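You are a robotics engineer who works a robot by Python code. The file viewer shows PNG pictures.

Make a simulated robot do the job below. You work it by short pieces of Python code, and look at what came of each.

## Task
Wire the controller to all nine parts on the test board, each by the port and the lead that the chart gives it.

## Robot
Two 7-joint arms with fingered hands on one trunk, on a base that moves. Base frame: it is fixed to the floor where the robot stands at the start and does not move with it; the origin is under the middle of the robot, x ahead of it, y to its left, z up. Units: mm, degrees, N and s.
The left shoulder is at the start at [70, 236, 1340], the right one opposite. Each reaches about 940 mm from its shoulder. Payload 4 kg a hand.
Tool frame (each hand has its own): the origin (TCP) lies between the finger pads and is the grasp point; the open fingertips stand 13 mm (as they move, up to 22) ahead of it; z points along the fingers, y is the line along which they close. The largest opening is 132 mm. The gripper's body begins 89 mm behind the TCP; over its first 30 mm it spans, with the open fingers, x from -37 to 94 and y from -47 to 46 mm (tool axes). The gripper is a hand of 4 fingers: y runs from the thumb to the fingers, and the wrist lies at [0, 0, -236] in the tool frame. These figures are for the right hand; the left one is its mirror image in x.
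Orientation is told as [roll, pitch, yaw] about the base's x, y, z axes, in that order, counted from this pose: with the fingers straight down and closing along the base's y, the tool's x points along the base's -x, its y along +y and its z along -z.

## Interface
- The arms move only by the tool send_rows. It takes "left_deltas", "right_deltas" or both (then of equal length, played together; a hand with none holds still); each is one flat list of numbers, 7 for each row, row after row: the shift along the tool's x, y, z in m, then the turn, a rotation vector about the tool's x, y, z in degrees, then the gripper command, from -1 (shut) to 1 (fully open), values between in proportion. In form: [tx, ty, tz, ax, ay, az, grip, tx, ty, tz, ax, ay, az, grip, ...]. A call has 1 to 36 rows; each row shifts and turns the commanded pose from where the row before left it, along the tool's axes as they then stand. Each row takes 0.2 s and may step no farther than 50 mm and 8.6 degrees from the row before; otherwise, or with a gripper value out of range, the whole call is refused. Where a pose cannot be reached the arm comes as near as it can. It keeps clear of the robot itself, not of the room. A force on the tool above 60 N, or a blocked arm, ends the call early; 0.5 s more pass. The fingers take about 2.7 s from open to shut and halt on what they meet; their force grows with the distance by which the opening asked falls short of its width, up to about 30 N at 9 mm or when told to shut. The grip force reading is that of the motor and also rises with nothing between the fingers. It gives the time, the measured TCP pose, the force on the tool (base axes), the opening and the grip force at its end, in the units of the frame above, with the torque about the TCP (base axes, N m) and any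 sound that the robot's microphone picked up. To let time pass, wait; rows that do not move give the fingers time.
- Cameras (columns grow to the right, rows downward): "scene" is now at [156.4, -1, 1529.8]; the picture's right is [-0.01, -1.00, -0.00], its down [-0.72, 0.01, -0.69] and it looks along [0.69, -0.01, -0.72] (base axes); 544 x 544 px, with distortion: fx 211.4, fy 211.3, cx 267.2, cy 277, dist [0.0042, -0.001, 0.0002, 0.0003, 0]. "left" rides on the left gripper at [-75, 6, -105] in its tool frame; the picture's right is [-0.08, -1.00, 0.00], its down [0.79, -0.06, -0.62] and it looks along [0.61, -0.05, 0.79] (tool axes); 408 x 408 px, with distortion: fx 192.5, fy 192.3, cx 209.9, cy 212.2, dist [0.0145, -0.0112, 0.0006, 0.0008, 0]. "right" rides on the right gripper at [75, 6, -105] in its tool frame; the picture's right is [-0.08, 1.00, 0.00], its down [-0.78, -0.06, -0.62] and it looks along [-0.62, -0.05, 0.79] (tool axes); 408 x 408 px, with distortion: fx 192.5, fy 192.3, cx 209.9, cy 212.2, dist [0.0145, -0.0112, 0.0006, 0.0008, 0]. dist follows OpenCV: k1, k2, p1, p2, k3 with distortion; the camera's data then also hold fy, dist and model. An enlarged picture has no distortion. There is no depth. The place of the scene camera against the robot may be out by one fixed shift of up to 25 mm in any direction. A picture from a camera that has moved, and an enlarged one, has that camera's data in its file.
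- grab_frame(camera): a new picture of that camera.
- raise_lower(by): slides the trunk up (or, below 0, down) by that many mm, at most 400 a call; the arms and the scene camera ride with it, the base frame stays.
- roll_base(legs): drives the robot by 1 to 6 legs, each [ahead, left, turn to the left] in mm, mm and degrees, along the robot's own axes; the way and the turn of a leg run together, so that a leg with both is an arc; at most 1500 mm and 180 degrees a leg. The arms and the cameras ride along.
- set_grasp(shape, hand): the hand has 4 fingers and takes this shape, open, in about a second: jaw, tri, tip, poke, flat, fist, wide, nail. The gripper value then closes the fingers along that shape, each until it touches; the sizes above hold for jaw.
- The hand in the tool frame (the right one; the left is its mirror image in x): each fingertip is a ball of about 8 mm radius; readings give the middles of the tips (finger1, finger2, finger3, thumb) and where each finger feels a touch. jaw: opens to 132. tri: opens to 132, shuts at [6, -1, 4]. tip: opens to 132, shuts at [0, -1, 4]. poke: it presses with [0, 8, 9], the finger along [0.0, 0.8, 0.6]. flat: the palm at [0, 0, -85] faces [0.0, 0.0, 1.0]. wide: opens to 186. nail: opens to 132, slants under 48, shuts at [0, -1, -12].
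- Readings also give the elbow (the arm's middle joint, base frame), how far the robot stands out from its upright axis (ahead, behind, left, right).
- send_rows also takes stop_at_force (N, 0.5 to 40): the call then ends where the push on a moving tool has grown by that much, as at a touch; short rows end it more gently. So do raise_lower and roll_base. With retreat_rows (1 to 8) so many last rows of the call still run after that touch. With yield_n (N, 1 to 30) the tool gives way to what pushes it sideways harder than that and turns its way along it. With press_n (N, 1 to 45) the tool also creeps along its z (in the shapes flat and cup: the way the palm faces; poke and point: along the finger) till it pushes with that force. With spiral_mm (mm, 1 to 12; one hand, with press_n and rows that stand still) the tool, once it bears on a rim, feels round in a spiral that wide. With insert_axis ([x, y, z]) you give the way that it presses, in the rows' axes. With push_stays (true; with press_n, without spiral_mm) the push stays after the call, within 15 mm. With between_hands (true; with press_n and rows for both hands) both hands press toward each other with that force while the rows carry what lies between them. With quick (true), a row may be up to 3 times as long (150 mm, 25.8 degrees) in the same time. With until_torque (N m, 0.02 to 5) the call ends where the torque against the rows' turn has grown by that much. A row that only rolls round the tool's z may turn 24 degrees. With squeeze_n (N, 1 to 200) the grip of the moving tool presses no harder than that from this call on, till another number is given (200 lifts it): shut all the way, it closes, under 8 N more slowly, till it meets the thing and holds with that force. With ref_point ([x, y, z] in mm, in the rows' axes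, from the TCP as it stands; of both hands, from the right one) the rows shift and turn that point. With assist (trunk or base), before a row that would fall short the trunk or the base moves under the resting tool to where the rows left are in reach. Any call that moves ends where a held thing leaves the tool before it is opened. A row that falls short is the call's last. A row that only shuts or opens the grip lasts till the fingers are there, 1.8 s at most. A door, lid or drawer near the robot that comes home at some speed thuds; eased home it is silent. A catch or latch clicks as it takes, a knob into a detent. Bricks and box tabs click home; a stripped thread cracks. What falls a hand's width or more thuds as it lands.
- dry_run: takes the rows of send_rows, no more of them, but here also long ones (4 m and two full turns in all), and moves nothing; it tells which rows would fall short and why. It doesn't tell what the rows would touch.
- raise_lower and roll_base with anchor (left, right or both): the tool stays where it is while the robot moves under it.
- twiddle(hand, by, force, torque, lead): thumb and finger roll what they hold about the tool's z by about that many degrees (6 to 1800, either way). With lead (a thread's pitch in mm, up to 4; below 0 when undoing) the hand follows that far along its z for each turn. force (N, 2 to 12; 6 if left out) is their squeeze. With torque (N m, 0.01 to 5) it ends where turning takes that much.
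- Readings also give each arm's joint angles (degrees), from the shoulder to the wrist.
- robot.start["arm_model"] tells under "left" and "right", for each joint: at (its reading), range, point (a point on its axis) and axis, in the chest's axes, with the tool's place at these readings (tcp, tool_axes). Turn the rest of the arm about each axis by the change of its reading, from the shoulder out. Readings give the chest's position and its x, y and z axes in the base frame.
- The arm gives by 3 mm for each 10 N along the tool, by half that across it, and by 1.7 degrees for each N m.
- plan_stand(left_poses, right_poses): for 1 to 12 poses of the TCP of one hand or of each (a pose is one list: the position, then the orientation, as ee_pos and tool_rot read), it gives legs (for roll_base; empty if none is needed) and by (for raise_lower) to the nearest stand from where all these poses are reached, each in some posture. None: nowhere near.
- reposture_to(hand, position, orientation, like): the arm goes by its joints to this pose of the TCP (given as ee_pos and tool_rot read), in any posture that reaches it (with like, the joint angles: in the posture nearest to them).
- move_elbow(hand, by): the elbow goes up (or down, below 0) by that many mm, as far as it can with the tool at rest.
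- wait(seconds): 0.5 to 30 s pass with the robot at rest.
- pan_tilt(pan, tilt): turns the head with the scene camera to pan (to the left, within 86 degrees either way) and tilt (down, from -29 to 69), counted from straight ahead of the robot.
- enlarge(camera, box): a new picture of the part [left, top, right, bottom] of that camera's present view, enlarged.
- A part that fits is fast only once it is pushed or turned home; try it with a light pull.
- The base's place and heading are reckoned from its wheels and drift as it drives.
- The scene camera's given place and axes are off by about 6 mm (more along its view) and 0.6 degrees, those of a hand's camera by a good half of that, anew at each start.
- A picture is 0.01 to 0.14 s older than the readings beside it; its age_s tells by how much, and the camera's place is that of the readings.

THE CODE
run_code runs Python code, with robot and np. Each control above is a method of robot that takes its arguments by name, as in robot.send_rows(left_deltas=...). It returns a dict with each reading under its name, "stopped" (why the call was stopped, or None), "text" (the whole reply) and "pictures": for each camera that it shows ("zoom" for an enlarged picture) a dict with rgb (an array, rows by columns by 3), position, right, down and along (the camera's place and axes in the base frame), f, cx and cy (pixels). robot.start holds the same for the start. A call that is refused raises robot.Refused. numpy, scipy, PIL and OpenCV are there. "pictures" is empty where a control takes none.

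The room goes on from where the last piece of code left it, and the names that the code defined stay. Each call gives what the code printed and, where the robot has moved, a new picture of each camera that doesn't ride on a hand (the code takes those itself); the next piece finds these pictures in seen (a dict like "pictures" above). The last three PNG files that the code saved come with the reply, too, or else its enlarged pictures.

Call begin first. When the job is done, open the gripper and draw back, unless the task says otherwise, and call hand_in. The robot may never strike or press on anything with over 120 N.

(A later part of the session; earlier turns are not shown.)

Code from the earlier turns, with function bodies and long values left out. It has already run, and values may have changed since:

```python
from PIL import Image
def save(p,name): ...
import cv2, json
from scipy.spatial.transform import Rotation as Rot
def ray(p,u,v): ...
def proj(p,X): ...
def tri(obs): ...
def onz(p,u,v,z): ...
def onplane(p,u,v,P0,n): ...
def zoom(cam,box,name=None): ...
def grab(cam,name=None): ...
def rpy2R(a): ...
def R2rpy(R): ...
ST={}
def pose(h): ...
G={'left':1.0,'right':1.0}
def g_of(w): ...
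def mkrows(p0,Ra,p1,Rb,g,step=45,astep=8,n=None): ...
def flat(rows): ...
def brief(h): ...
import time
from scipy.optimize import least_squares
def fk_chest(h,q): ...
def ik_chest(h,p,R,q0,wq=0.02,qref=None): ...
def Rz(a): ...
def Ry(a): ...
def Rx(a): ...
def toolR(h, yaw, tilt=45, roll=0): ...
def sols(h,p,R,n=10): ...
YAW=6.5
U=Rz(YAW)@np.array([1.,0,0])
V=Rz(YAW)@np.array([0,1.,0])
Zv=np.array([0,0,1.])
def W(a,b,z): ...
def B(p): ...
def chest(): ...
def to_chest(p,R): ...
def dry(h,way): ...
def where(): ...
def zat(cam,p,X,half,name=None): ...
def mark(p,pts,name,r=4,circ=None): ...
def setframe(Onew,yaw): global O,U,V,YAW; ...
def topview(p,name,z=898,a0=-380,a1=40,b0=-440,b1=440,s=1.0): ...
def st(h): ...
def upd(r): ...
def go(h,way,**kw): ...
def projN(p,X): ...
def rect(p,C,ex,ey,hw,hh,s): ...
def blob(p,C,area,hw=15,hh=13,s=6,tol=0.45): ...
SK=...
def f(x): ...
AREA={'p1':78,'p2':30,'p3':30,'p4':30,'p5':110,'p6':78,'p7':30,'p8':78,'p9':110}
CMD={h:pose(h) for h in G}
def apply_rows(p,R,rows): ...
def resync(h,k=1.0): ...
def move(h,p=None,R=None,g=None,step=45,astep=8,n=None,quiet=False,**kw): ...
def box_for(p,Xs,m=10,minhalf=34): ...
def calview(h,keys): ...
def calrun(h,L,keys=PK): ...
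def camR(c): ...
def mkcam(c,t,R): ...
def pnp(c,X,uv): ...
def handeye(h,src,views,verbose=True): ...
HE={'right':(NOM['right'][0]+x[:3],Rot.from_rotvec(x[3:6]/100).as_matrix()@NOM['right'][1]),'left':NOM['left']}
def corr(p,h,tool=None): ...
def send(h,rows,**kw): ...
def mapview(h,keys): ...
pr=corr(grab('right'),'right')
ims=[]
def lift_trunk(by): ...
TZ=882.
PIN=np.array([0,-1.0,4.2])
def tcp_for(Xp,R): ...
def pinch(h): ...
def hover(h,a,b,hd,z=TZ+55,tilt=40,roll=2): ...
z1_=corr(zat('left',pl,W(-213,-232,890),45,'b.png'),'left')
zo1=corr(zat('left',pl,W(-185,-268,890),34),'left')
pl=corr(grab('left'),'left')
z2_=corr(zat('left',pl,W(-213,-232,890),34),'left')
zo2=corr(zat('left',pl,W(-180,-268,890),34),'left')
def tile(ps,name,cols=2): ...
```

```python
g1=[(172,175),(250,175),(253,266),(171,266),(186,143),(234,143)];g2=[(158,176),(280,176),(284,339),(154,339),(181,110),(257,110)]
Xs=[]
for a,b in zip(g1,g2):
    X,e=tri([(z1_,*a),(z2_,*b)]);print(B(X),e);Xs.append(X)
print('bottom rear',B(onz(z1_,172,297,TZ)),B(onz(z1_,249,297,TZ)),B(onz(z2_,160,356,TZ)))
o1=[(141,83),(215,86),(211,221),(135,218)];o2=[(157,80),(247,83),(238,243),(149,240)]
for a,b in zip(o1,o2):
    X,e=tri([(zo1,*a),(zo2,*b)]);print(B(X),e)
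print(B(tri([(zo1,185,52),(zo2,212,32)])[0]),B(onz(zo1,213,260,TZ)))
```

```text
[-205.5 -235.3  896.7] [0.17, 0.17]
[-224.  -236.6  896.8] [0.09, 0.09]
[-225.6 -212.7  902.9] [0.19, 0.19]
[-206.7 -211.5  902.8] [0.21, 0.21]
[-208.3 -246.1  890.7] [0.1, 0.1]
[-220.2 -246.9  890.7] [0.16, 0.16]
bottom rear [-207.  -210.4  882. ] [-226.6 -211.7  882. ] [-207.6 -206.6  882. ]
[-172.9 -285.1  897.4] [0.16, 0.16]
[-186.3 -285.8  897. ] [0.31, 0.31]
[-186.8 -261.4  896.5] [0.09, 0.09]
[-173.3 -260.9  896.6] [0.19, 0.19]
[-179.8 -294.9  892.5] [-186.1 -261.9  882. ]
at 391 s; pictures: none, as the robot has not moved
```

```python
from scipy.optimize import minimize
from scipy.ndimage import map_coordinates
DIM={'sq':dict(L=24.5,w=18.6,h=14.6,Lt=10.8,wt=12,ht=8),'flat':dict(L=24.5,w=20.6,h=14.6,Lt=8.5,wt=14,ht=4.5),'round':dict(L=24.5,w=13.6,h=14.6,Lt=9.3,wt=4.6,ht=2)}
def box_edges(x0,x1,w,h,camL,skip_rear=False,ds=1.5,trim=1.6):
    lo=np.array([x0,-w/2,-h/2]);hi=np.array([x1,w/2,h/2]);out=[]
    for ax in range(3):
        i,j=[k for k in range(3) if k!=ax]
        for si in(0,1):
            for sj in(0,1):
                if skip_rear and ((i==0 and si==0)): continue
                pi=(hi if si else lo)[i];pj=(hi if sj else lo)[j]
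                vi=(camL[i]-pi)*(1 if si else -1)>0;vj=(camL[j]-pj)*(1 if sj else -1)>0
                if not(vi or vj): continue
                tr=min(trim,(hi[ax]-lo[ax])/4);n=max(2,int((hi[ax]-lo[ax]-2*tr)/ds))
                for t in np.linspace(lo[ax]+tr,hi[ax]-tr,n):
                    P=np.zeros(3);P[ax]=t;P[i]=pi;P[j]=pj;d=np.zeros(3);d[ax]=1
                    out.append(np.r_[P,d,0.35 if(vi and vj) else 1.0])
    return np.array(out)
def plug_edges(ty,X,R,cam):
    D=DIM[ty];cl=R.T@(cam['position']-X)
    a=box_edges(-D['L'],0,D['w'],D['h'],cl);b=box_edges(0,D['Lt'],D['wt'],D['ht'],cl,skip_rear=True,ds=1.0,trim=1.2)
    # drop tip samples hidden by the body
    t=(D['h']/2-b[:,2])/np.maximum(cl[2]-b[:,2],1e-6);xx=b[:,0]+t*(cl[0]-b[:,0])
    if cl[2]>D['h']/2: b=b[xx>0.3]
    return np.vstack([a,b])
def grads(p,sig):
    im=cv2.cvtColor(np.asarray(p['rgb']).astype(np.uint8),cv2.COLOR_RGB2LAB).astype(np.float32)*np.array([1,2,2],np.float32)
    im=cv2.GaussianBlur(im,(0,0),sig);gx=cv2.Sobel(im,cv2.CV_32F,1,0)/8*sig;gy=cv2.Sobel(im,cv2.CV_32F,0,1)/8*sig
    return (gx*gx).sum(2),(gx*gy).sum(2),(gy*gy).sum(2)
def escore(p,g,E,X,R):
    P=X+E[:,:3]@R.T;uv=projN(p,P);d=projN(p,P+0.5*E[:,3:6]@R.T)-uv;ln=np.linalg.norm(d,axis=1,keepdims=True);d/=ln+1e-9
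    nx,ny=-d[:,1],d[:,0];c=[uv[:,1],uv[:,0]]
    m=nx*nx*map_coordinates(g[0],c,order=1)+2*nx*ny*map_coordinates(g[1],c,order=1)+ny*ny*map_coordinates(g[2],c,order=1)
    m=np.sqrt(np.maximum(m,0));return float((E[:,6]*m/(m+10)).sum()/E[:,6].sum())
def fit_table(p,ty,a,b,hd,rng_mm=10,rng_deg=12):
    zc=TZ+DIM[ty]['h']/2
    ps=lambda x:(W(x[0],x[1],zc),Rz(YAW+x[2]))
    E=plug_edges(ty,*ps([a,b,hd]),p);px=p['f']/np.linalg.norm(p['position']-W(a,b,zc))
    g=grads(p,px*0.9);best=[]
    for da in np.arange(-rng_mm,rng_mm+.1,1.5):
        for db in np.arange(-rng_mm,rng_mm+.1,1.5):
            for dh in np.arange(-rng_deg,rng_deg+.1,6):
                x=[a+da,b+db,hd+dh];best.append((escore(p,g,E,*ps(x)),x))
    best.sort(key=lambda t:-t[0]);g2=grads(p,max(1.2,px*0.3));res=[]
    for _,x in best[:5]:
        for gg in(g,g2):
            E=plug_edges(ty,*ps(x),p)
            s=minimize(lambda y:-escore(p,gg,E,*ps(y)),x,method='Nelder-Mead',options=dict(initial_simplex=np.array(x)+np.vstack([np.zeros(3),np.diag([.7,.7,2])]),xatol=.03,fatol=1e-4));x=s.x
        res.append((-s.fun,x))
    res.sort(key=lambda t:-t[0]);return res[0][1],res[0][0]
def overlay(p,ty,X,R,extra=[]):
    im=np.asarray(p['rgb']).astype(np.uint8).copy();E=plug_edges(ty,X,R,p)
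    for (u,v),w in zip(projN(p,X+E[:,:3]@R.T),E[:,6]): cv2.circle(im,(int(round(u)),int(round(v))),1,(0,255,255) if w==1 else (255,0,255),-1)
    for Y in extra:
        u,v=proj(p,Y);cv2.drawMarker(im,(int(round(u)),int(round(v))),(0,255,0),cv2.MARKER_CROSS,9,1)
    return im
t0=time.time();ims=[]
for p,ty,a,b in [(z1_,'sq',-213,-238),(z2_,'sq',-213,-238),(zo1,'round',-180,-283),(zo2,'round',-180,-283)]:
    x,s=fit_table(p,ty,a,b,-90);print(x,s);ims.append(overlay(p,ty,W(x[0],x[1],TZ+7.3),Rz(YAW+x[2])))
    if p is z2_: gx=x
tile(ims,'a.png');print(time.time()-t0)
```

```text
[-214.7 -235.2  -86.3] 0.49371385345957713
[-214.9 -236.3  -86. ] 0.6902038512559154
[-179.3 -286.3  -89.1] 0.5993290341585911
[-179.5 -285.8  -88.4] 0.6157502465507664
4.282052040100098
at 391 s; pictures: a.png
```

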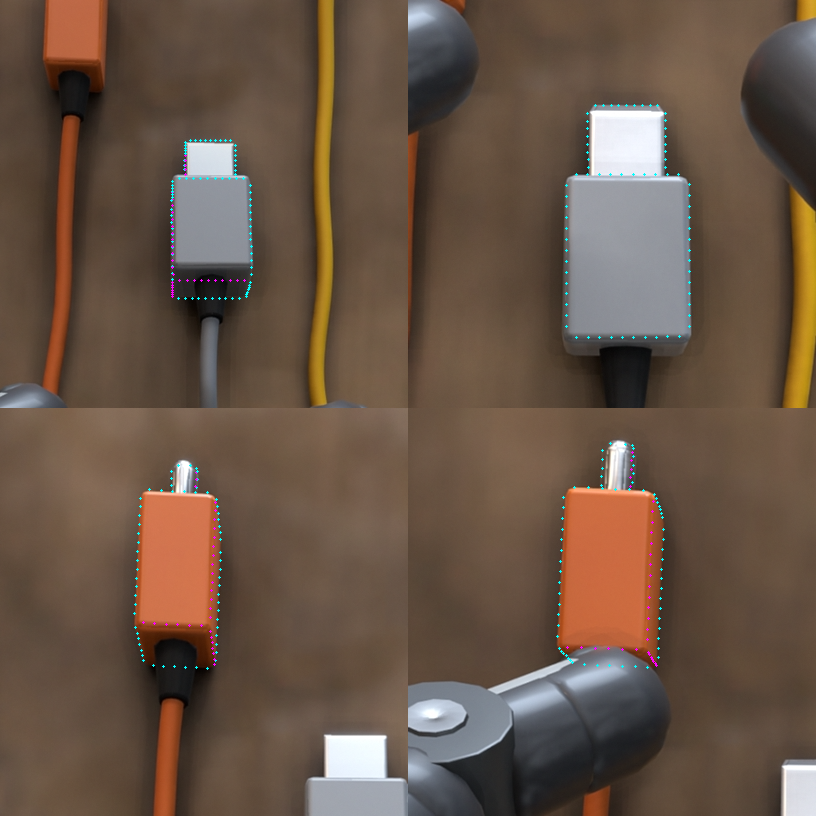

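```python
def plugR(hd,pitch=0,roll=0): return Rz(YAW+hd)@Ry(pitch)@Rx(roll)   # pitch>0: nose down
def plugang(R):
    e=Rot.from_matrix(R).as_euler('ZYX',degrees=True);return np.array([e[0]-YAW,e[1],e[2]])
def fit6(ps,ty,X0,R0_,sig=(4,4,4,10,15,8),piv=-12.,starts=None,wprior=0.004):
    sig=np.array(sig,float);c=np.array([piv,0,0])
    def pz(x):
        R=R0_@Rot.from_rotvec(np.radians([x[5],x[4],x[3]])).as_matrix();return X0+R0_@c+R0_@x[:3]-R@c,R
    pxs=[p['f']/np.linalg.norm(p['position']-X0) for p in ps]
    gs=[[grads(p,max(1.2,px*k)) for p,px in zip(ps,pxs)] for k in(0.8,0.3)]
    res=[]
    for x in (starts or [np.zeros(6),np.array([0,0,0,0,10,0.]),np.array([0,0,0,0,-10,0.])]):
        x=np.array(x,float)
        for g in(gs[0],gs[1],gs[1]):
            Es=[plug_edges(ty,*pz(x),p) for p in ps]
            def f(y):
                X,R=pz(y);return -np.mean([escore(p,gg,E,X,R) for p,gg,E in zip(ps,g,Es)])+wprior*np.sum((y/sig)**2)
            s=minimize(f,x,method='Nelder-Mead',options=dict(initial_simplex=x+np.vstack([np.zeros(6),np.diag([.8,.8,.8,2,3,3])]),xatol=.05,fatol=2e-4,maxfev=500));x=s.x
        res.append((-s.fun,x))
    res.sort(key=lambda t:-t[0]);return (*pz(res[0][1]),res[0][0])
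t0=time.time()
X,R,s=fit6([z1_,z2_],'sq',W(gx[0],gx[1],TZ+8),plugR(gx[2],8));print(B(X),plugang(R),s)
gX,gR=X,R
X2,R2,s=fit6([zo1,zo2],'round',W(-179.5,-286,TZ+7.3),plugR(-89));print(B(X2),plugang(R2),s)
tile([overlay(p,'sq',X,R) for p in(z1_,z2_)]+[overlay(p,'round',X2,R2) for p in(zo1,zo2)],'a.png');print(time.time()-t0)
```

```text
[-214.9 -235.7  887.9] [-86.2   6.2  -0.3] 0.6057904767622267
[-179.3 -286.2  889.7] [-88.9  -3.5   1.1] 0.5934582624070492
3.597194194793701
at 391 s; pictures: a.png
```

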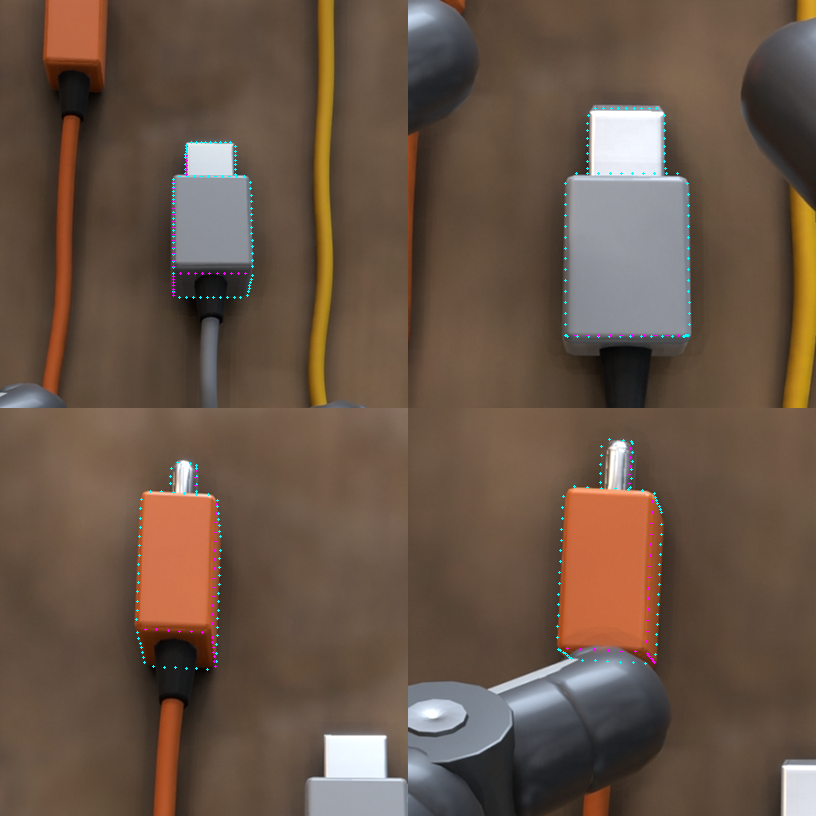

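```python
gR=plugR(-86.2,15);gX=W(-214.9,-235.7,888.5)
def grip_pose(h,X,R,back=18.0,tilt=40,roll=2,dyaw=0,zmin=None):
    hd=plugang(R)[0];Rt=toolR(h,YAW+hd+dyaw,tilt=tilt,roll=roll);P=X-back*R[:,0]
    P[2]=max(P[2],TZ+10.0 if zmin is None else zmin)
    return tcp_for(P,Rt),Rt
p,R=grip_pose('left',gX,gR)
move('left',p+[0,0,20],R,g=g_of(30),step=20)
move('left',p,R,step=4,stop_at_force=3)
pl=corr(grab('left'),'left');z=corr(zat('left',pl,gX-10*gR[:,0],40),'left')
p0,Ra=pose('left');tips=[p0+Ra@np.array(t) for t in ST['left_fingertips']]
tile([pl,overlay(z,'sq',gX,gR,[tips[1],tips[3],pinch('left')])],'a.png');print(B(pinch('left')))
```

```text
left B [-215.4 -215.2  914.4] err [-0.1  0.4 -2. ] 0.3 deg F [-0.3 -0.1 -0.4] w 28.7 q [ 54.   1. -65.  67. -57. -18. 132.] stop 
left B [-215.2 -216.2  896.5] err [ 0.2 -0.6  0.1] 0.3 deg F [ 0.   0.4 -0.4] w 28.7 q [ 53.   1. -66.  64. -55. -18. 130.] stop 
[-215.9 -218.9  893.2]
at 394 s; pictures: scene, a.png
```

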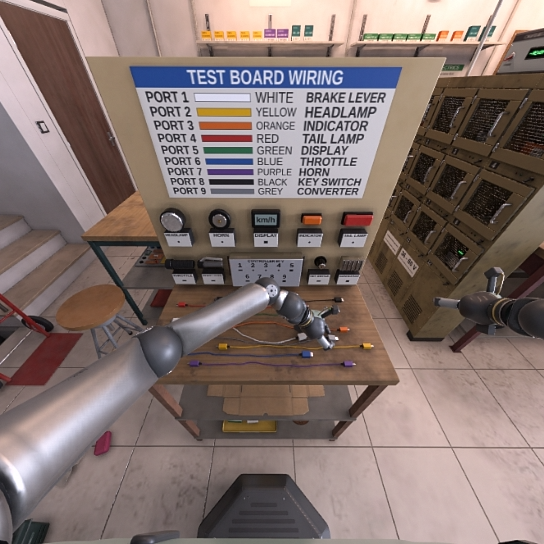

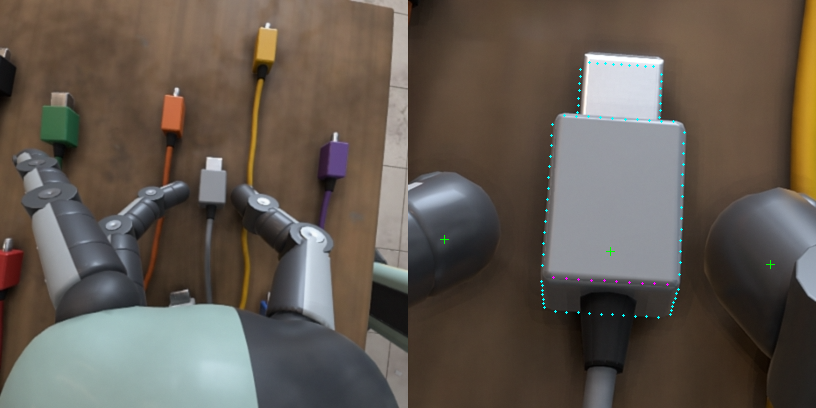

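```python
def close_lift(h,up=40,sq=200):
    p0,Ra=CMD[h]
    rows=[[0,0,0,0,0,0,-1]]+mkrows(p0,Ra,p0+np.array([0,0,up]),Ra,-1,step=8)
    r=send(h,rows,squeeze_n=sq);upd(robot.wait(seconds=1));st(h);return r
pt,Rt=pose('left');INH={'left':(Rt.T@(gX-pt),Rt.T@gR)}
close_lift('left')
def held(h):
    pt,Rt=pose(h);return pt+Rt@INH[h][0],Rt@INH[h][1]
X,R=held('left')
pl=corr(grab('left'),'left');z=corr(zat('left',pl,X-10*R[:,0],40),'left')
tile([pl,overlay(z,'sq',X,R,[pinch('left')])],'a.png')
```

```text
[[-23.1, 82.4, 1.6], [0.2, 13.7, 4.4], [23.1, 86.1, -0.5], [0.2, -15.6, 2.3]] w 15.9 gf 29.9 [None, [0.1, 10.2, 4.1], None, [0.2, -8.3, 3.0]] F [-0.2, -0.7, 0.6]
at 397 s; pictures: scene, a.png
```

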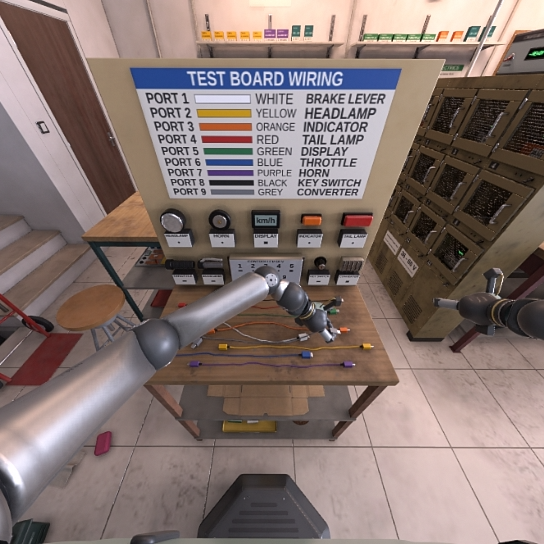

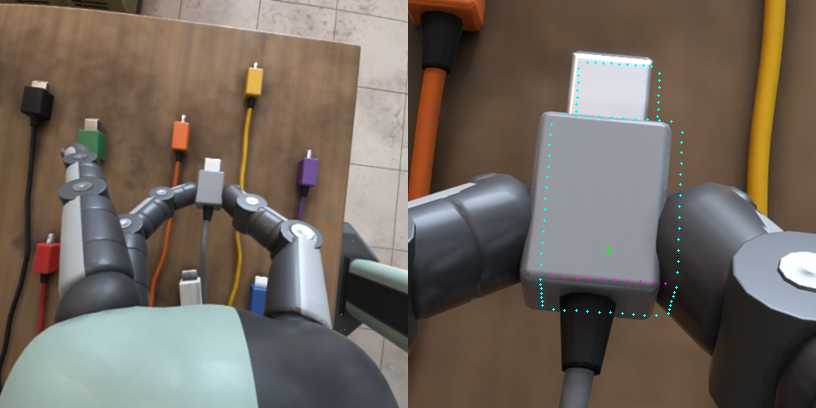

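```python
def present(h,a,b,z,hd=45,dist=200):
    s=1 if h=='left' else -1;o='right' if h=='left' else 'left'
    Rh=toolR(h,YAW-s*hd,tilt=42,roll=0);Ph=W(a,b,z)
    ho=s*(90-hd);Ro=toolR(o,YAW+ho,tilt=80);dirv=Rz(YAW+ho)@np.array([1.,0,0])
    cam=Ph+15*(Rz(YAW-s*hd)@np.array([1.,0,0]))-dist*dirv+np.array([0,0,25.])
    return (tcp_for(Ph,Rh),Rh),(cam-Ro@HE[o][0],Ro)
ph,po=present('left',-140,-30,1050)
go('left',[(W(-200,-150,1020),toolR('left',YAW-75,tilt=42)),ph],step=25,astep=5)
go('right',[(W(-220,-300,1040),toolR('right',YAW+25,tilt=65)),po],g=g_of(70))
def two_views(h,ty,fit=True,name='a.png',sig=(3,3,3,6,12,6)):
    o='right' if h=='left' else 'left'
    X,R=held(h);C=X-6*R[:,0]
    p1=corr(grab(h),h);za=corr(zat(h,p1,C,40),h)
    p2=corr(grab(o),o);zb=corr(zat(o,p2,C,34),o)
    if fit:
        X,R,s=fit6([za,zb],ty,X,R,sig=sig,piv=-18);pt,Rt=pose(h);INH[h]=(Rt.T@(X-pt),Rt.T@R)
        print('fit',B(X),plugang(R),round(s,2),'in tool',INH[h][0])
    tile([overlay(za,ty,X,R),overlay(zb,ty,X,R)],name);return za,zb,p2
DIM['sq']['Lt']=11.8
za,zb,p2=two_views('left','sq');save(p2,'b.png')
```

```text
left B [-200.6 -149.  1018.2] err [-0.6  1.  -1.8] 0.3 deg F [-0.2  0.6 -0.4] w 15.9 q [ 56.  12. -56.  88. -68. -24. 154.] stop 
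left B [-141.   -27.5 1053.2] err [ 0.2 -0.2  0.1] 0.3 deg F [-0.2 -0.3 -0.3] w 16.0 q [ 45.  14. -33.  98. -81. -48. 173.] stop 
right B [-217.2 -300.6 1037.1] err [ 2.8 -0.6 -2.9] 0.6 deg F [-1.  -0.9 -0.1] w 69.0 q [-13.  27.  26. 124. -58. -22. 137.] stop 
right B [-210.6 -110.9  982.2] err [ 0.5 -1.4 -2.9] 0.4 deg F [ 0.1  0.1 -0.1] w 69.1 q [ -9.  14.   6. 110. -50.  -7. 109.] stop 
fit [-128.3  -40.8 1046.4] [-48.4  14.2  -6.2] 0.51 in tool [-9.7 -1.  18. ]
at 404 s; pictures: scene, a.png, b.png
```

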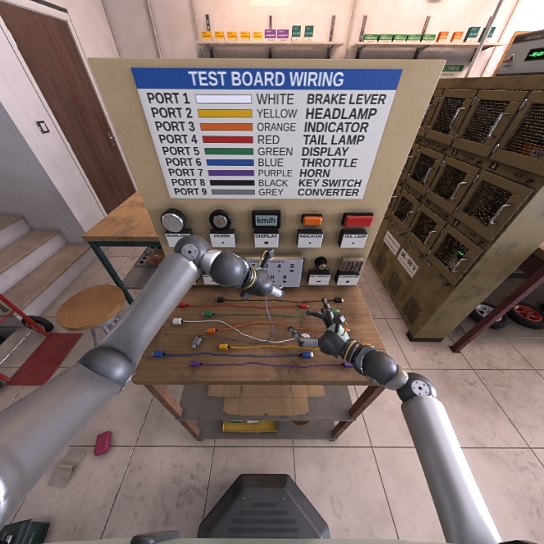

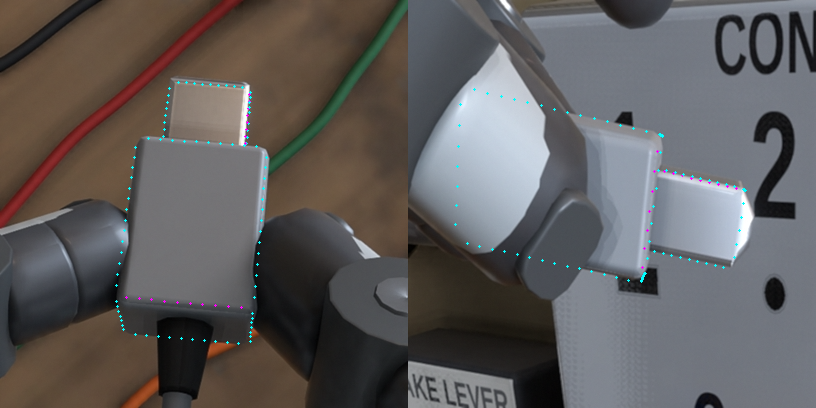

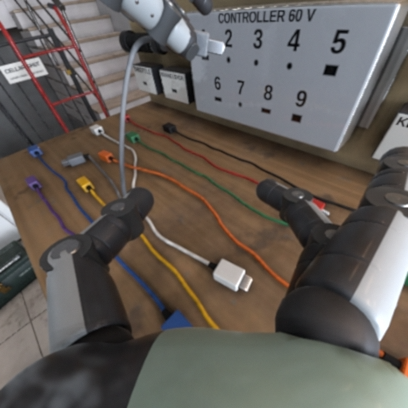

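```python
DIM['sq']['Lt']=12.3
def tool_for(h,X,R):
    Rt=R@INH[h][1].T;return X-Rt@INH[h][0],Rt
def at_socket(h,k,ty,gap,off=(0,0),R=None):
    a,b,z=SK[k];return tool_for(h,W(a-DIM[ty]['Lt']-gap,b+off[0],z+off[1]),plugR(0) if R is None else R)
go('right',[(W(-170,-230,960),toolR('right',YAW+38,tilt=65))])
p,R=at_socket('left','p9','sq',50);print(R2rpy(R))
go('left',[(p+[0,0,30],R),at_socket('left','p9','sq',8)],step=20,astep=5)
def look(h,k,ty,o=None,name='a.png',half=40):
    X,R=held(h);S=W(*SK[k]);p1=corr(grab(h),h);za=corr(zat(h,p1,(X+S)/2-3*U,half),h)
    b=blob(za,S,AREA[k],hw=12,hh=10,tol=.5);print('socket seen',None if b is None else np.array(b[1]),'| plug tip rel',B(X+DIM[ty]['Lt']*R[:,0])-SK[k],plugang(R))
    ims=[overlay(za,ty,X,R,[S])];zb=None
    if o:
        p2=corr(grab(o),o);zb=corr(zat(o,p2,(X+S)/2,34),o);ims.append(overlay(zb,ty,X,R,[S]))
        b2=blob(zb,S,AREA[k],hw=12,hh=10,tol=.5);print('   other cam',None if b2 is None else np.array(b2[1]))
    tile(ims,name,cols=len(ims));return za,zb
za,zb=look('left','p9','sq','right')
```

```text
right B [-167.  -230.8  958.2] err [ 3.  -0.8 -1.8] 0.3 deg F [-0.1 -0.1  0.5] w 69.1 q [ -2.  25.  11. 104. -56. -15. 120.] stop 
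[  9.3 -56.3  -2.5]
left B [-82.3 -72.5 984.4] err [ 0.4 -0.2 -0.7] 0.3 deg F [-0.8 -1.4 -0.3] w 15.5 q [ 54.   5. -85.  81.  21. -81. 152.] stop 
left B [-39.  -72.9 954.2] err [ 1.7 -0.6 -0.9] 0.3 deg F [-0.1  0.9 -1. ] w 15.4 q [ 51.   0. -80.  68.  22. -71. 148.] stop 
socket seen [  0.8  -0.2  -0.8  13.    9.  114.3] | plug tip rel [-6.3 -0.5 -1. ] [ 0.2  0.2 -0. ]
   other cam [ 1.5  1.5  0.  13.   9.  92.3]
at 410 s; pictures: scene, a.png
```

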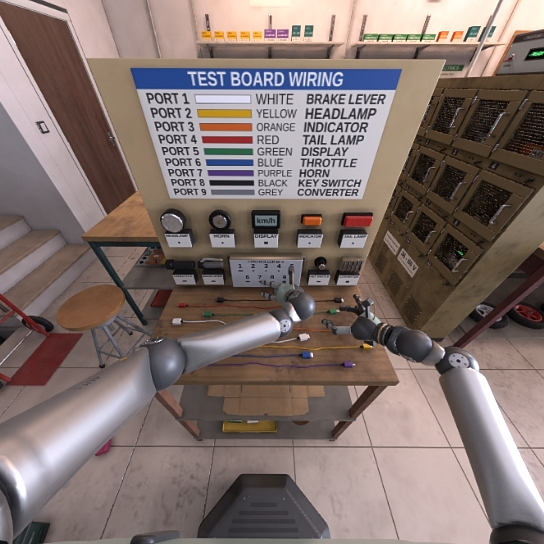

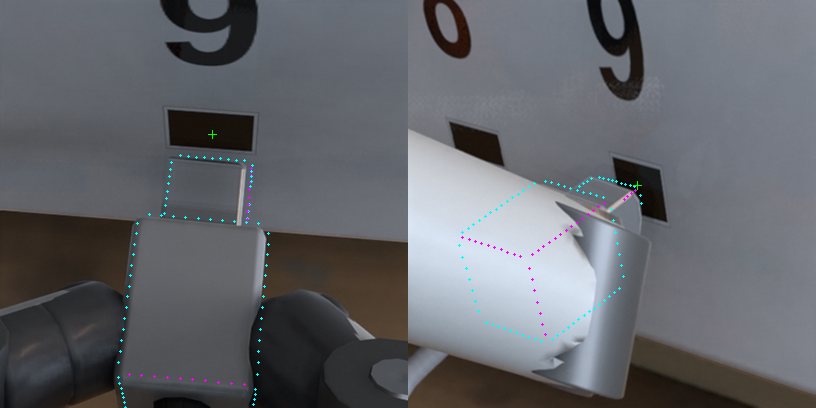

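```python
def rel(h,k,ty):
    X,R=held(h);return B(X+DIM[ty]['Lt']*R[:,0])-SK[k]
def FB(h):
    F=np.array(ST.get(h+'_mean force',ST[h+'_ft_force']),float);return np.array([F@U,F@V,F[2]])
def shift(h,da=0,db=0,dz=0,step=2,**kw):
    return move(h,CMD[h][0]+da*U+db*V+dz*Zv,step=step,quiet=True,**kw)
shift('left',2,0.2,1.2)
print(rel('left','p9','sq'))
for i in range(9):
    r=shift('left',2,step=1,stop_at_force=8);print(rel('left','p9','sq'),FB('left'),ST.get('left_touch'))
    if r['stopped'] or FB('left')[0]<-6: break
za,zb=look('left','p9','sq','right')
```

```text
[-4.6 -0.3  1.2]
[-4.2 -0.8  0.2] [ 0.1 -0.2 -0.2] [None, [-0.4, 10.3, 3.8], None, [1.3, -9.3, 2.9]]
[-0.7 -0.8 -0.5] [-0.5  0.9 -0.6] [None, [-0.5, 10.3, 3.8], None, [0.1, -8.8, 2.8]]
[-0.1  0.5  0.3] [0.6 0.6 0. ] [None, [0.6, 10.3, 3.6], None, [0.2, -9.0, 3.0]]
[1.9 0.  0.1] [-1.4 -1.5 -0.8] [None, [0.1, 9.8, 4.2], None, [0.0, -8.8, 1.7]]
[3.6 0.1 0.5] [-5.1 -1.  -1.6] [None, [0.2, 8.8, 3.9], None, [-0.7, -9.9, 3.8]]
[ 4.6 -0.5 -0.3] [-7.1  0.1 -1.9] [None, [0.4, 9.0, 3.0], None, [0.4, -9.1, 2.3]]
socket seen None | plug tip rel [ 4.6 -0.5 -0.3] [ 0.1  0.4 -0.1]
   other cam None
at 416 s; pictures: scene, a.png
```

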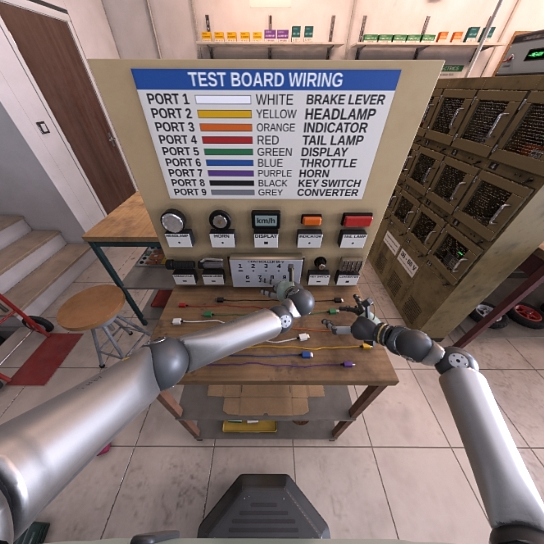

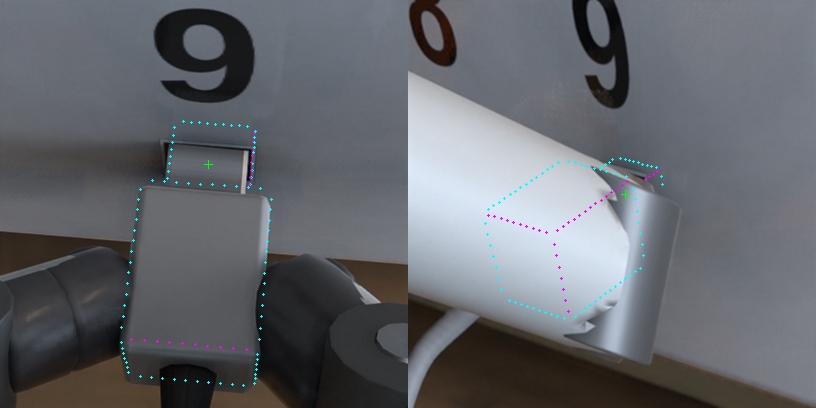

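```python
for i in range(10):
    r=shift('left',1.5,step=0.75);print(rel('left','p9','sq'),FB('left'),ST.get('left_touch'))
    if r['stopped'] or FB('left')[0]<-17: break
za,zb=look('left','p9','sq','right');print(r['text'])
```

```text
[ 5.1 -0.5  0.2] [-8.5 -0.4 -1.4] [None, [0.1, 10.3, 5.0], None, [-0.4, -8.8, 2.7]]
[ 6.7 -0.9 -1. ] [-8.6 -0.8 -2.4] [None, [0.1, 10.0, 3.2], None, [0.6, -8.8, 3.2]]
[ 7.1 -1.  -1. ] [-11.   -1.1  -1.9] [None, [0.1, 9.6, 3.5], None, [0.1, -8.8, 3.1]]
[ 7.4 -0.   0.8] [-12.1  -2.1  -3.2] [None, [-0.4, 9.9, 4.0], None, [0.2, -9.6, 3.7]]
[ 8.5 -0.2  0. ] [-14.4  -0.1  -2.7] [None, [-0.4, 10.4, 3.7], None, [0.4, -9.1, 2.6]]
[ 9.3 -0.3 -0.4] [-14.7  -0.3  -3.2] [None, [0.3, 10.2, 3.5], None, [0.0, -8.3, 2.7]]
[ 9.7 -0.6  0.4] [-18.1  -0.2  -2.1] [None, [-0.7, 9.8, 3.5], None, [-0.6, -8.6, 2.9]]
socket seen None | plug tip rel [ 9.7 -0.6  0.4] [ 0.1  0.6 -0.1]
   other cam None
time: 420.6
left_ee_pos: [937.6, -93.9, 955.9]
left_tool_rot: [9.0, -55.7, -2.2]
left_ft_force: [-18.1, -0.8, -2.1]
left_ft_torque: [-0.07, 0.03, 0.01]
left_grip_width: 16.1
left_finger_force: 30.0
left_shape: tip
left_fingertips: [[-22.9, 87.6, -0.3], [0.2, 13.7, 4.4], [23.1, 86.1, -0.5], [-0.6, -15.2, 1.7]]
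left_touch: [-, [-0.7, 9.8, 3.5], -, [-0.6, -8.6, 2.9]]
left_joint angles: [50.5, -2.0, -76.4, 63.0, 19.4, -67.7, 146.6]
left_elbow: [533.8, 163.1, 1124.7]
right_ee_pos: [797.4, -256.3, 958.4]
right_tool_rot: [-0.5, 65.1, -140.4]
right_ft_force: [-0.4, 0.7, -0.6]
right_ft_torque: [0.0, -0.04, 0.02]
right_grip_width: 69.1
right_finger_force: 0.1
right_shape: tip
right_fingertips: [[23.0, 103.4, -12.4], [0.2, 43.3, 4.8], [-23.4, 101.5, -12.5], [0.6, -44.7, 2.9]]
right_joint angles: [-1.8, 25.2, 11.2, 103.8, -56.2, -14.9, 120.3]
right_elbow: [302.6, -423.7, 1025.6]
left joints allow a turn about the tool's z of: [360.0, -60.0]
trunk travel left (down, up): [-820.0, 120.0]
robot x, y, heading: [200.0, -42.8, 2.1]
stands out: [759.0, 288.0, 294.0, 490.0]
chest position: [199.1, -43.5, 1340.3]
chest axes: [[0.9993, 0.0362, -0.0007], [-0.0362, 0.9993, 0.0016], [0.0007, -0.0016, 1.0]]
head pan, tilt: [0.0, 41.9]
at 421 s; pictures: scene, a.png
```

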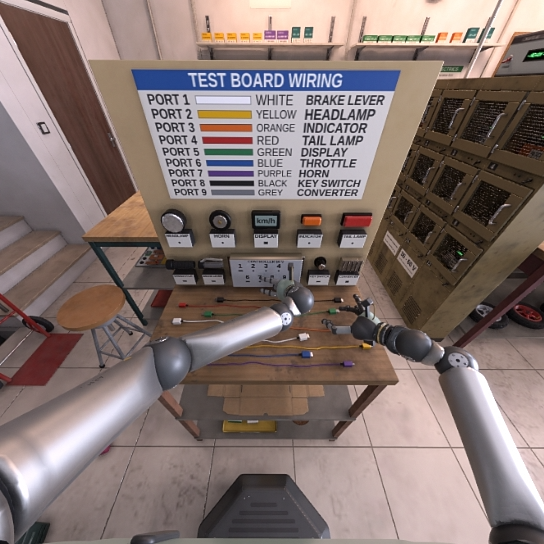

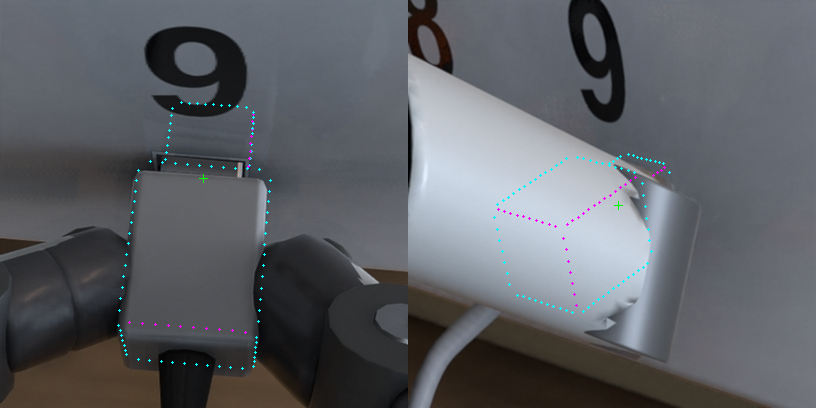

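```python
shift('left',0,0,-0.5)
for i in range(8):
    r=shift('left',1.2,step=0.6);print(rel('left','p9','sq'),FB('left'),ST.get('left_touch'))
    if r['stopped'] or FB('left')[0]<-27: break
za,zb=look('left','p9','sq','right')
```

```text
SOUND: heard: snap
[14.8 -0.4  0.9] [-13.   -1.   -2.7] [None, [-0.2, 10.0, 3.9], None, [0.2, -9.0, 3.3]]
[15.1 -0.4  0.4] [-12.5  -0.8  -1.2] [None, [0.1, 9.9, 4.0], None, [-0.1, -9.4, 2.7]]
[15.2 -0.4 -1.3] [-17.9   0.8  -1. ] [None, [0.4, 10.0, 4.9], None, [0.9, -9.4, 3.4]]
[15.3 -0.5 -1.5] [-18.3   1.6  -0.9] [None, [-0.1, 9.7, 3.1], None, [-0.5, -9.0, 2.2]]
[15.4 -0.4 -1.4] [-19.3   0.7  -2.7] [None, [-0.5, 9.8, 4.1], None, [-0.5, -9.0, 1.8]]
[15.6 -0.5 -1.4] [-20.9   0.5  -1.8] [None, [0.3, 10.7, 3.5], None, [-0.1, -8.9, 1.4]]
[15.4 -1.2 -0.9] [-23.9   0.2  -1.5] [None, [-0.3, 10.1, 4.0], None, [0.2, -8.6, 1.9]]
[15.6 -1.1 -0.8] [-25.4   1.7  -2.4] [None, [-0.1, 10.0, 3.8], None, [-0.4, -8.9, 1.5]]
socket seen None | plug tip rel [15.6 -1.1 -0.8] [0.  0.6 0.1]
   other cam None
at 427 s; pictures: scene, a.png
```

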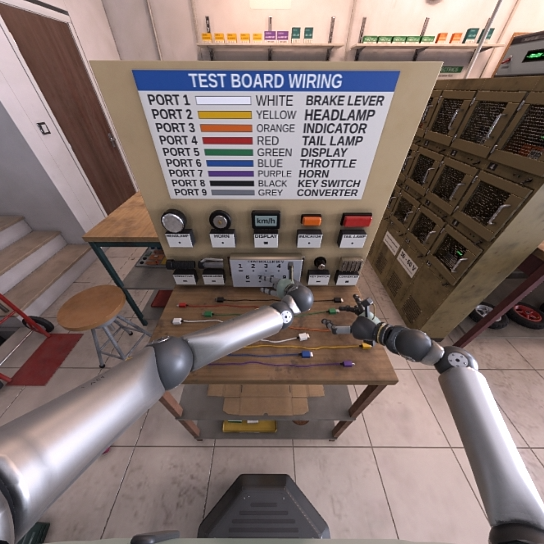

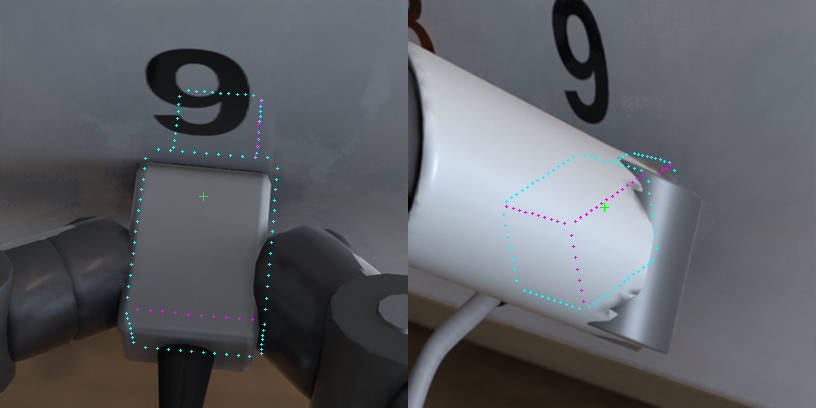

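```python
def meanF(h):
    upd(robot.wait(seconds=0.5));return FB(h)
def pulltest(h,k,ty,Fp=4.0):
    F=meanF(h)
    for i in range(14):
        if F[0]>Fp-1: break
        shift(h,-float(np.clip((Fp-F[0])*0.25,0.6,3)),step=1);F=meanF(h)
    print('pull',F,rel(h,k,ty))
    shift(h,0.3*F[0],step=1);print('eased',meanF(h),rel(h,k,ty))
pulltest('left','p9','sq')
za,zb=look('left','p9','sq',name='b.png')
send('left',[[0,0,0,0,0,0,g_of(27)]]);upd(robot.wait(seconds=0.5));st('left')
shift('left',-25,0,22,step=6);shift('left',-25,0,25,step=12)
pl=corr(grab('left'),'left');pr=corr(grab('right'),'right')
tile([zat('left',pl,W(-15,-72,953),50),zat('right',pr,W(-15,-72,953),40)],'a.png')
```

```text
left B [-19.1 -72.2 953.7] err [ 5.7  0.8 -1. ] 0.3 deg F [-2.5 -1.8 -2.2] w 16.9 q [ 50.  -2. -76.  63.  20. -67. 146.] stop 
left B [-19.3 -72.1 953.7] err [ 5.8  0.7 -0.7] 0.3 deg F [ 1.4 -2.8 -0.8] w 16.4 q [ 50.  -2. -77.  63.  20. -68. 146.] stop 
pull [ 3.5 -2.9 -1.9] [12.5  0.1 -0.1]
eased [ 2.3 -2.8 -2.6] [12.6  0.1 -0.1]
socket seen None | plug tip rel [12.6  0.1 -0.1] [ 0.1  0.2 -0.1]
[[-22.9, 103.5, -11.8], [-0.1, 21.4, 5.8], [23.1, 101.5, -11.5], [0.1, -22.9, 4.2]] w 25.4 gf 0.0 None F [0.1, 0.3, -0.1]
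at 444 s; pictures: scene, b.png, a.png
```

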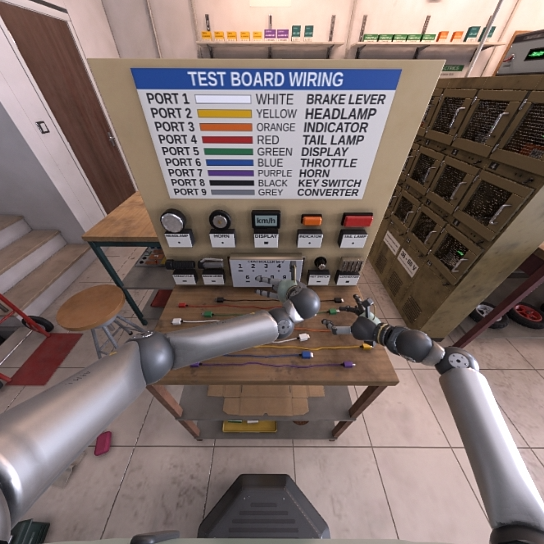

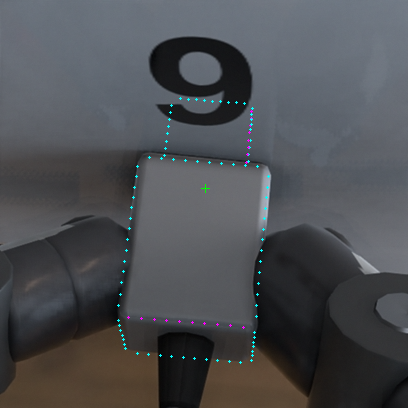

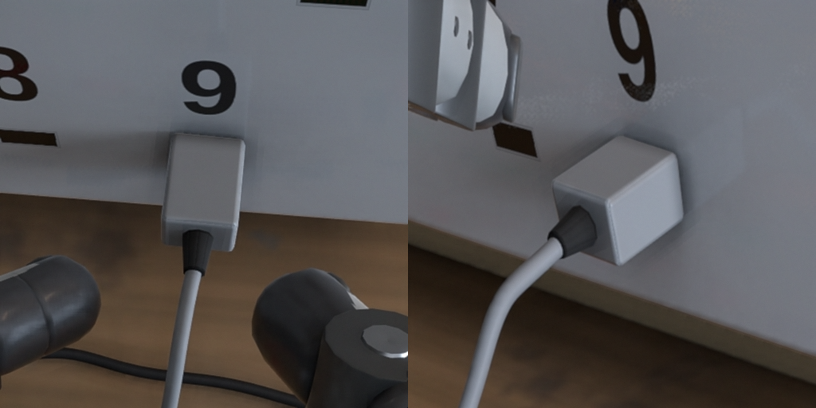

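```python
go('right',[(W(-200,-420,1080),toolR('right',YAW+10,tilt=50))],g=g_of(32))
go('left',[(W(-130,0,1080),toolR('left',YAW-5,tilt=50)),(W(-150,130,1130),toolR('left',YAW-10,tilt=45))],g=g_of(32))
pl=corr(grab('left','b.png'),'left')
go('left',[(W(-190,400,1130),toolR('left',YAW+10,tilt=45))])
ps=grab('scene');Zs=zoom('scene',[140,210,390,460])
def scene_fix(p):
    # shift the scene camera so that known sockets land on their mapped places
    q=dict(p);q['position']=np.array(p['position'])+SOFF;return q
SOFF=np.array([-15.,-14,-10])
for it in range(2):
    q=scene_fix(Zs);ob={}
    for k in SK:
        b=blob(q,W(*SK[k]),None,hw=12,hh=9,s=2)
        if b is not None: ob[k]=b[0]
    f=lambda x:np.concatenate([proj(dict(Zs,position=Zs['position']+x),W(*SK[k]))-ob[k] for k in ob])
    s=least_squares(f,SOFF,loss='soft_l1');SOFF=s.x;print(len(ob),SOFF,np.abs(s.fun).max())
def survey(name='a.png',s=1.1):
    Zs=scene_fix(zoom('scene',[135,200,395,460]));topview(Zs,name,z=TZ+7,a0=-360,a1=40,b0=-420,b1=420,s=s);return Zs
Zs=survey()
```

```text
right B [-199.9 -421.2 1080.6] err [ 0.1 -1.2  0.6] 0.2 deg F [1.5 0.4 0. ] w 32.4 q [ -3.  50.  27. 119. -72. -28. 170.] stop 
left B [-132.1    0.1 1081.9] err [-2.1  0.1  1.9] 0.3 deg F [-0.5 -0.9  0.1] w 30.3 q [ 37.  14. -55. 111.  19. -89. 124.] stop 
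left B [-153.8  133.  1128.3] err [-3.8  3.  -1.7] 0.1 deg F [ 0.2 -0.5 -0.2] w 30.4 q [  20.    2.  -16.  125.   10. -100.   89.] stop 
left B [-189.2  400.9 1131.4] err [0.8 0.9 1.4] 0.3 deg F [-0.5 -0.2  0.2] w 30.4 q [  18.    3.   18.  129.   18. -103.   65.] stop 
17 [-12.  -11.1 -10.4] 0.8833197174197949
17 [-12.  -11.1 -10.3] 0.9333582497727093
at 450 s; pictures: scene, b.png, a.png
```

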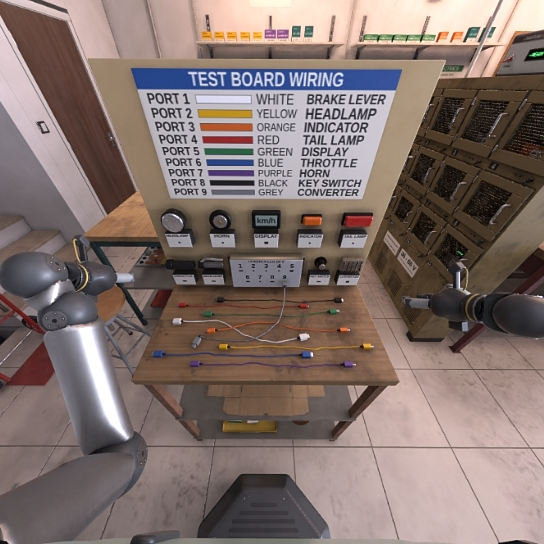

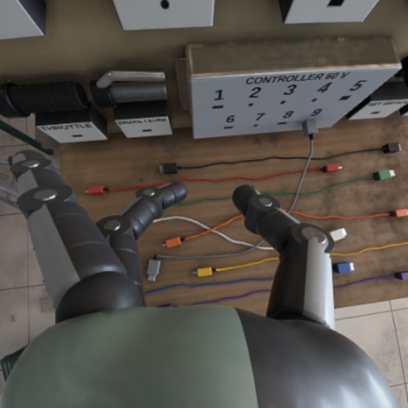

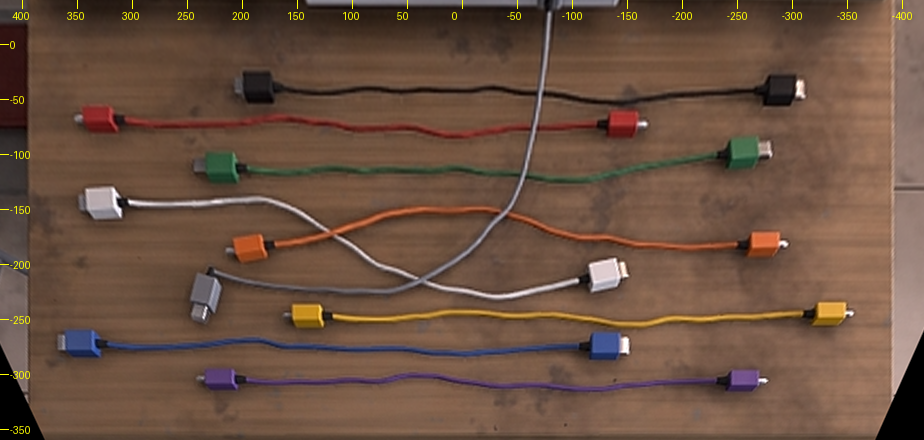

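```python
def vpose(h,a,b,hh,z,tilt=5,roll=0):
    R=toolR(h,YAW+hh,tilt=tilt,roll=roll);return tcp_for(W(a,b,z),R),R
for h,a,b,hh in [('right',-72,-146,-90),('right',-97,-255,-90),('left',-72,-146,90),('left',-67,330,90),('right',-67,330,-90),('right',-228,233,165),('left',-228,233,-15),('right',-228,233,-15),('left',-228,233,165)]:
    p0=CMD[h][0];mid=vpose(h,-170,(B(p0)[1]+b)/2,hh/2,1030,tilt=25)
    print(h,a,b,hh,dry(h,[mid,vpose(h,a-20,b,hh,950),vpose(h,a,b,hh,893)]).split('\n')[0][:150])
```

```text
right -72 -146 -90 right hand would fall short: row 1, 2, 3, 4, 5, 6, 7 (row 1: joint 5, 7 at its end (1 is at the shoulder); short by 40.0 mm and 16.0 degrees; another 
right -97 -255 -90 right hand would fall short: row 1, 2, 3, 4, 5, 6, 7 (row 1: joint 5, 7 at its end (1 is at the shoulder); short by 27.0 mm and 16.0 degrees; another 
left -72 -146 90 left hand would fall short: row 2, 3, 4, 5, 6, 7 (row 2: joint 6 at its end (1 is at the shoulder); short by 3.0 mm and 0.0 degrees; no clear posture 
left -67 330 90 every row is in reach
right -67 330 -90 right hand would fall short: row 1, 2, 3, 4, 5, 6, 7, 8, 9 (row 1: joint 5, 7 at its end (1 is at the shoulder); short by 78.0 mm and 12.0 degrees; no
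right -228 233 165 right hand would fall short: row 9, 10 (row 9: joint 2 at its end (1 is at the shoulder); short by 51.0 mm and 12.0 degrees; no clear posture reaches 
left -228 233 -15 left hand would fall short: row 4 (row 4: joint 6 at its end (1 is at the shoulder); short by 67.0 mm and 10.0 degrees; another posture of the arm rea
right -228 233 -15 right hand would fall short: row 1, 2, 3, 4, 5, 6, 7, 8, 9 (row 1: joint 5, 7 at its end (1 is at the shoulder); short by 61.0 mm and 6.0 degrees; no 
left -228 233 165 left hand would fall short: row 3, 4, 5, 6, 7, 8, 9, 10 (row 3: joint 6 at its end (1 is at the shoulder); short by 22.0 mm and 12.0 degrees; another
at 450 s; pictures: scene
```

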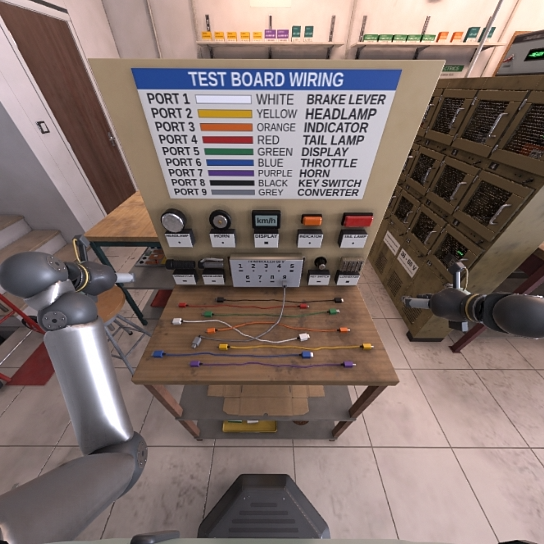

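```python
lift_trunk(110)
go('right',[(W(-150,-330,1120),toolR('right',YAW-10,tilt=40))])
def elbow(h,by):
    try:
        r=upd(robot.move_elbow(hand=h,by=by));print('elbow',B(r[h+'_elbow']),np.array(r[h+'_joint angles']).round(0),r['stopped'])
    except robot.Refused as e: print(e)
print(B(ST['right_elbow']));elbow('right',-120)
for h,a,b,hh in [('right',-72,-146,-90),('right',-97,-255,-90),('left',-72,-146,90),('left',-67,330,90),('right',-228,233,165),('left',-228,233,-15),('right',-228,233,-15),('left',-228,233,165)]:
    p0=CMD[h][0];mid=vpose(h,-140,(B(p0)[1]+b)/2,hh/2,1000,tilt=25)
    print(h,a,b,hh,dry(h,[mid,vpose(h,a-20,b,hh,950),vpose(h,a,b,hh,893)]).split('\n')[0][:150])
```

```text
NOT MOVED: right hand would fall short: row 1, 2 (row 1: joint 5, 7 at its end (1 is at the shoulder); short by 31.0 mm and 6.0 degrees; another posture of the arm reaches the last pose; with assist the robot looks for a place from which the rows are in reach)
[-677.3 -505.9 1240. ]
elbow [-650.2 -466.7 1198.6] [  3.  41.  31. 118. -83. -33. 167.] None
right -72 -146 -90 right hand would fall short: row 1, 2, 3 (row 1: joint 5, 7 at its end (1 is at the shoulder); short by 52.0 mm and 14.0 degrees; another posture of t
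right -97 -255 -90 right hand would fall short: row 1, 2, 3 (row 1: joint 5, 7 at its end (1 is at the shoulder); short by 45.0 mm and 14.0 degrees; another posture of t
left -72 -146 90 left hand would fall short: row 6, 7, 8 (row 6: the arm would meet the robot's body; short by 47.0 mm and 8.0 degrees; no clear posture reaches the la
left -67 330 90 every row is in reach
right -228 233 165 right hand would fall short: row 8, 9, 10 (row 8: joint 2 at its end (1 is at the shoulder); short by 7.0 mm and 2.0 degrees; no clear posture reaches
left -228 233 -15 every row is in reach
right -228 233 -15 right hand would fall short: row 1, 2, 3, 4, 5, 7, 8, 9 (row 1: joint 5, 7 at its end (1 is at the shoulder); short by 47.0 mm and 4.0 degrees; no cle
left -228 233 165 left hand would fall short: row 6, 7, 8, 9, 10 (row 6: joint 6, 7 at its end (1 is at the shoulder); short by 9.0 mm and 5.0 degrees; another posture
at 453 s; pictures: scene
```

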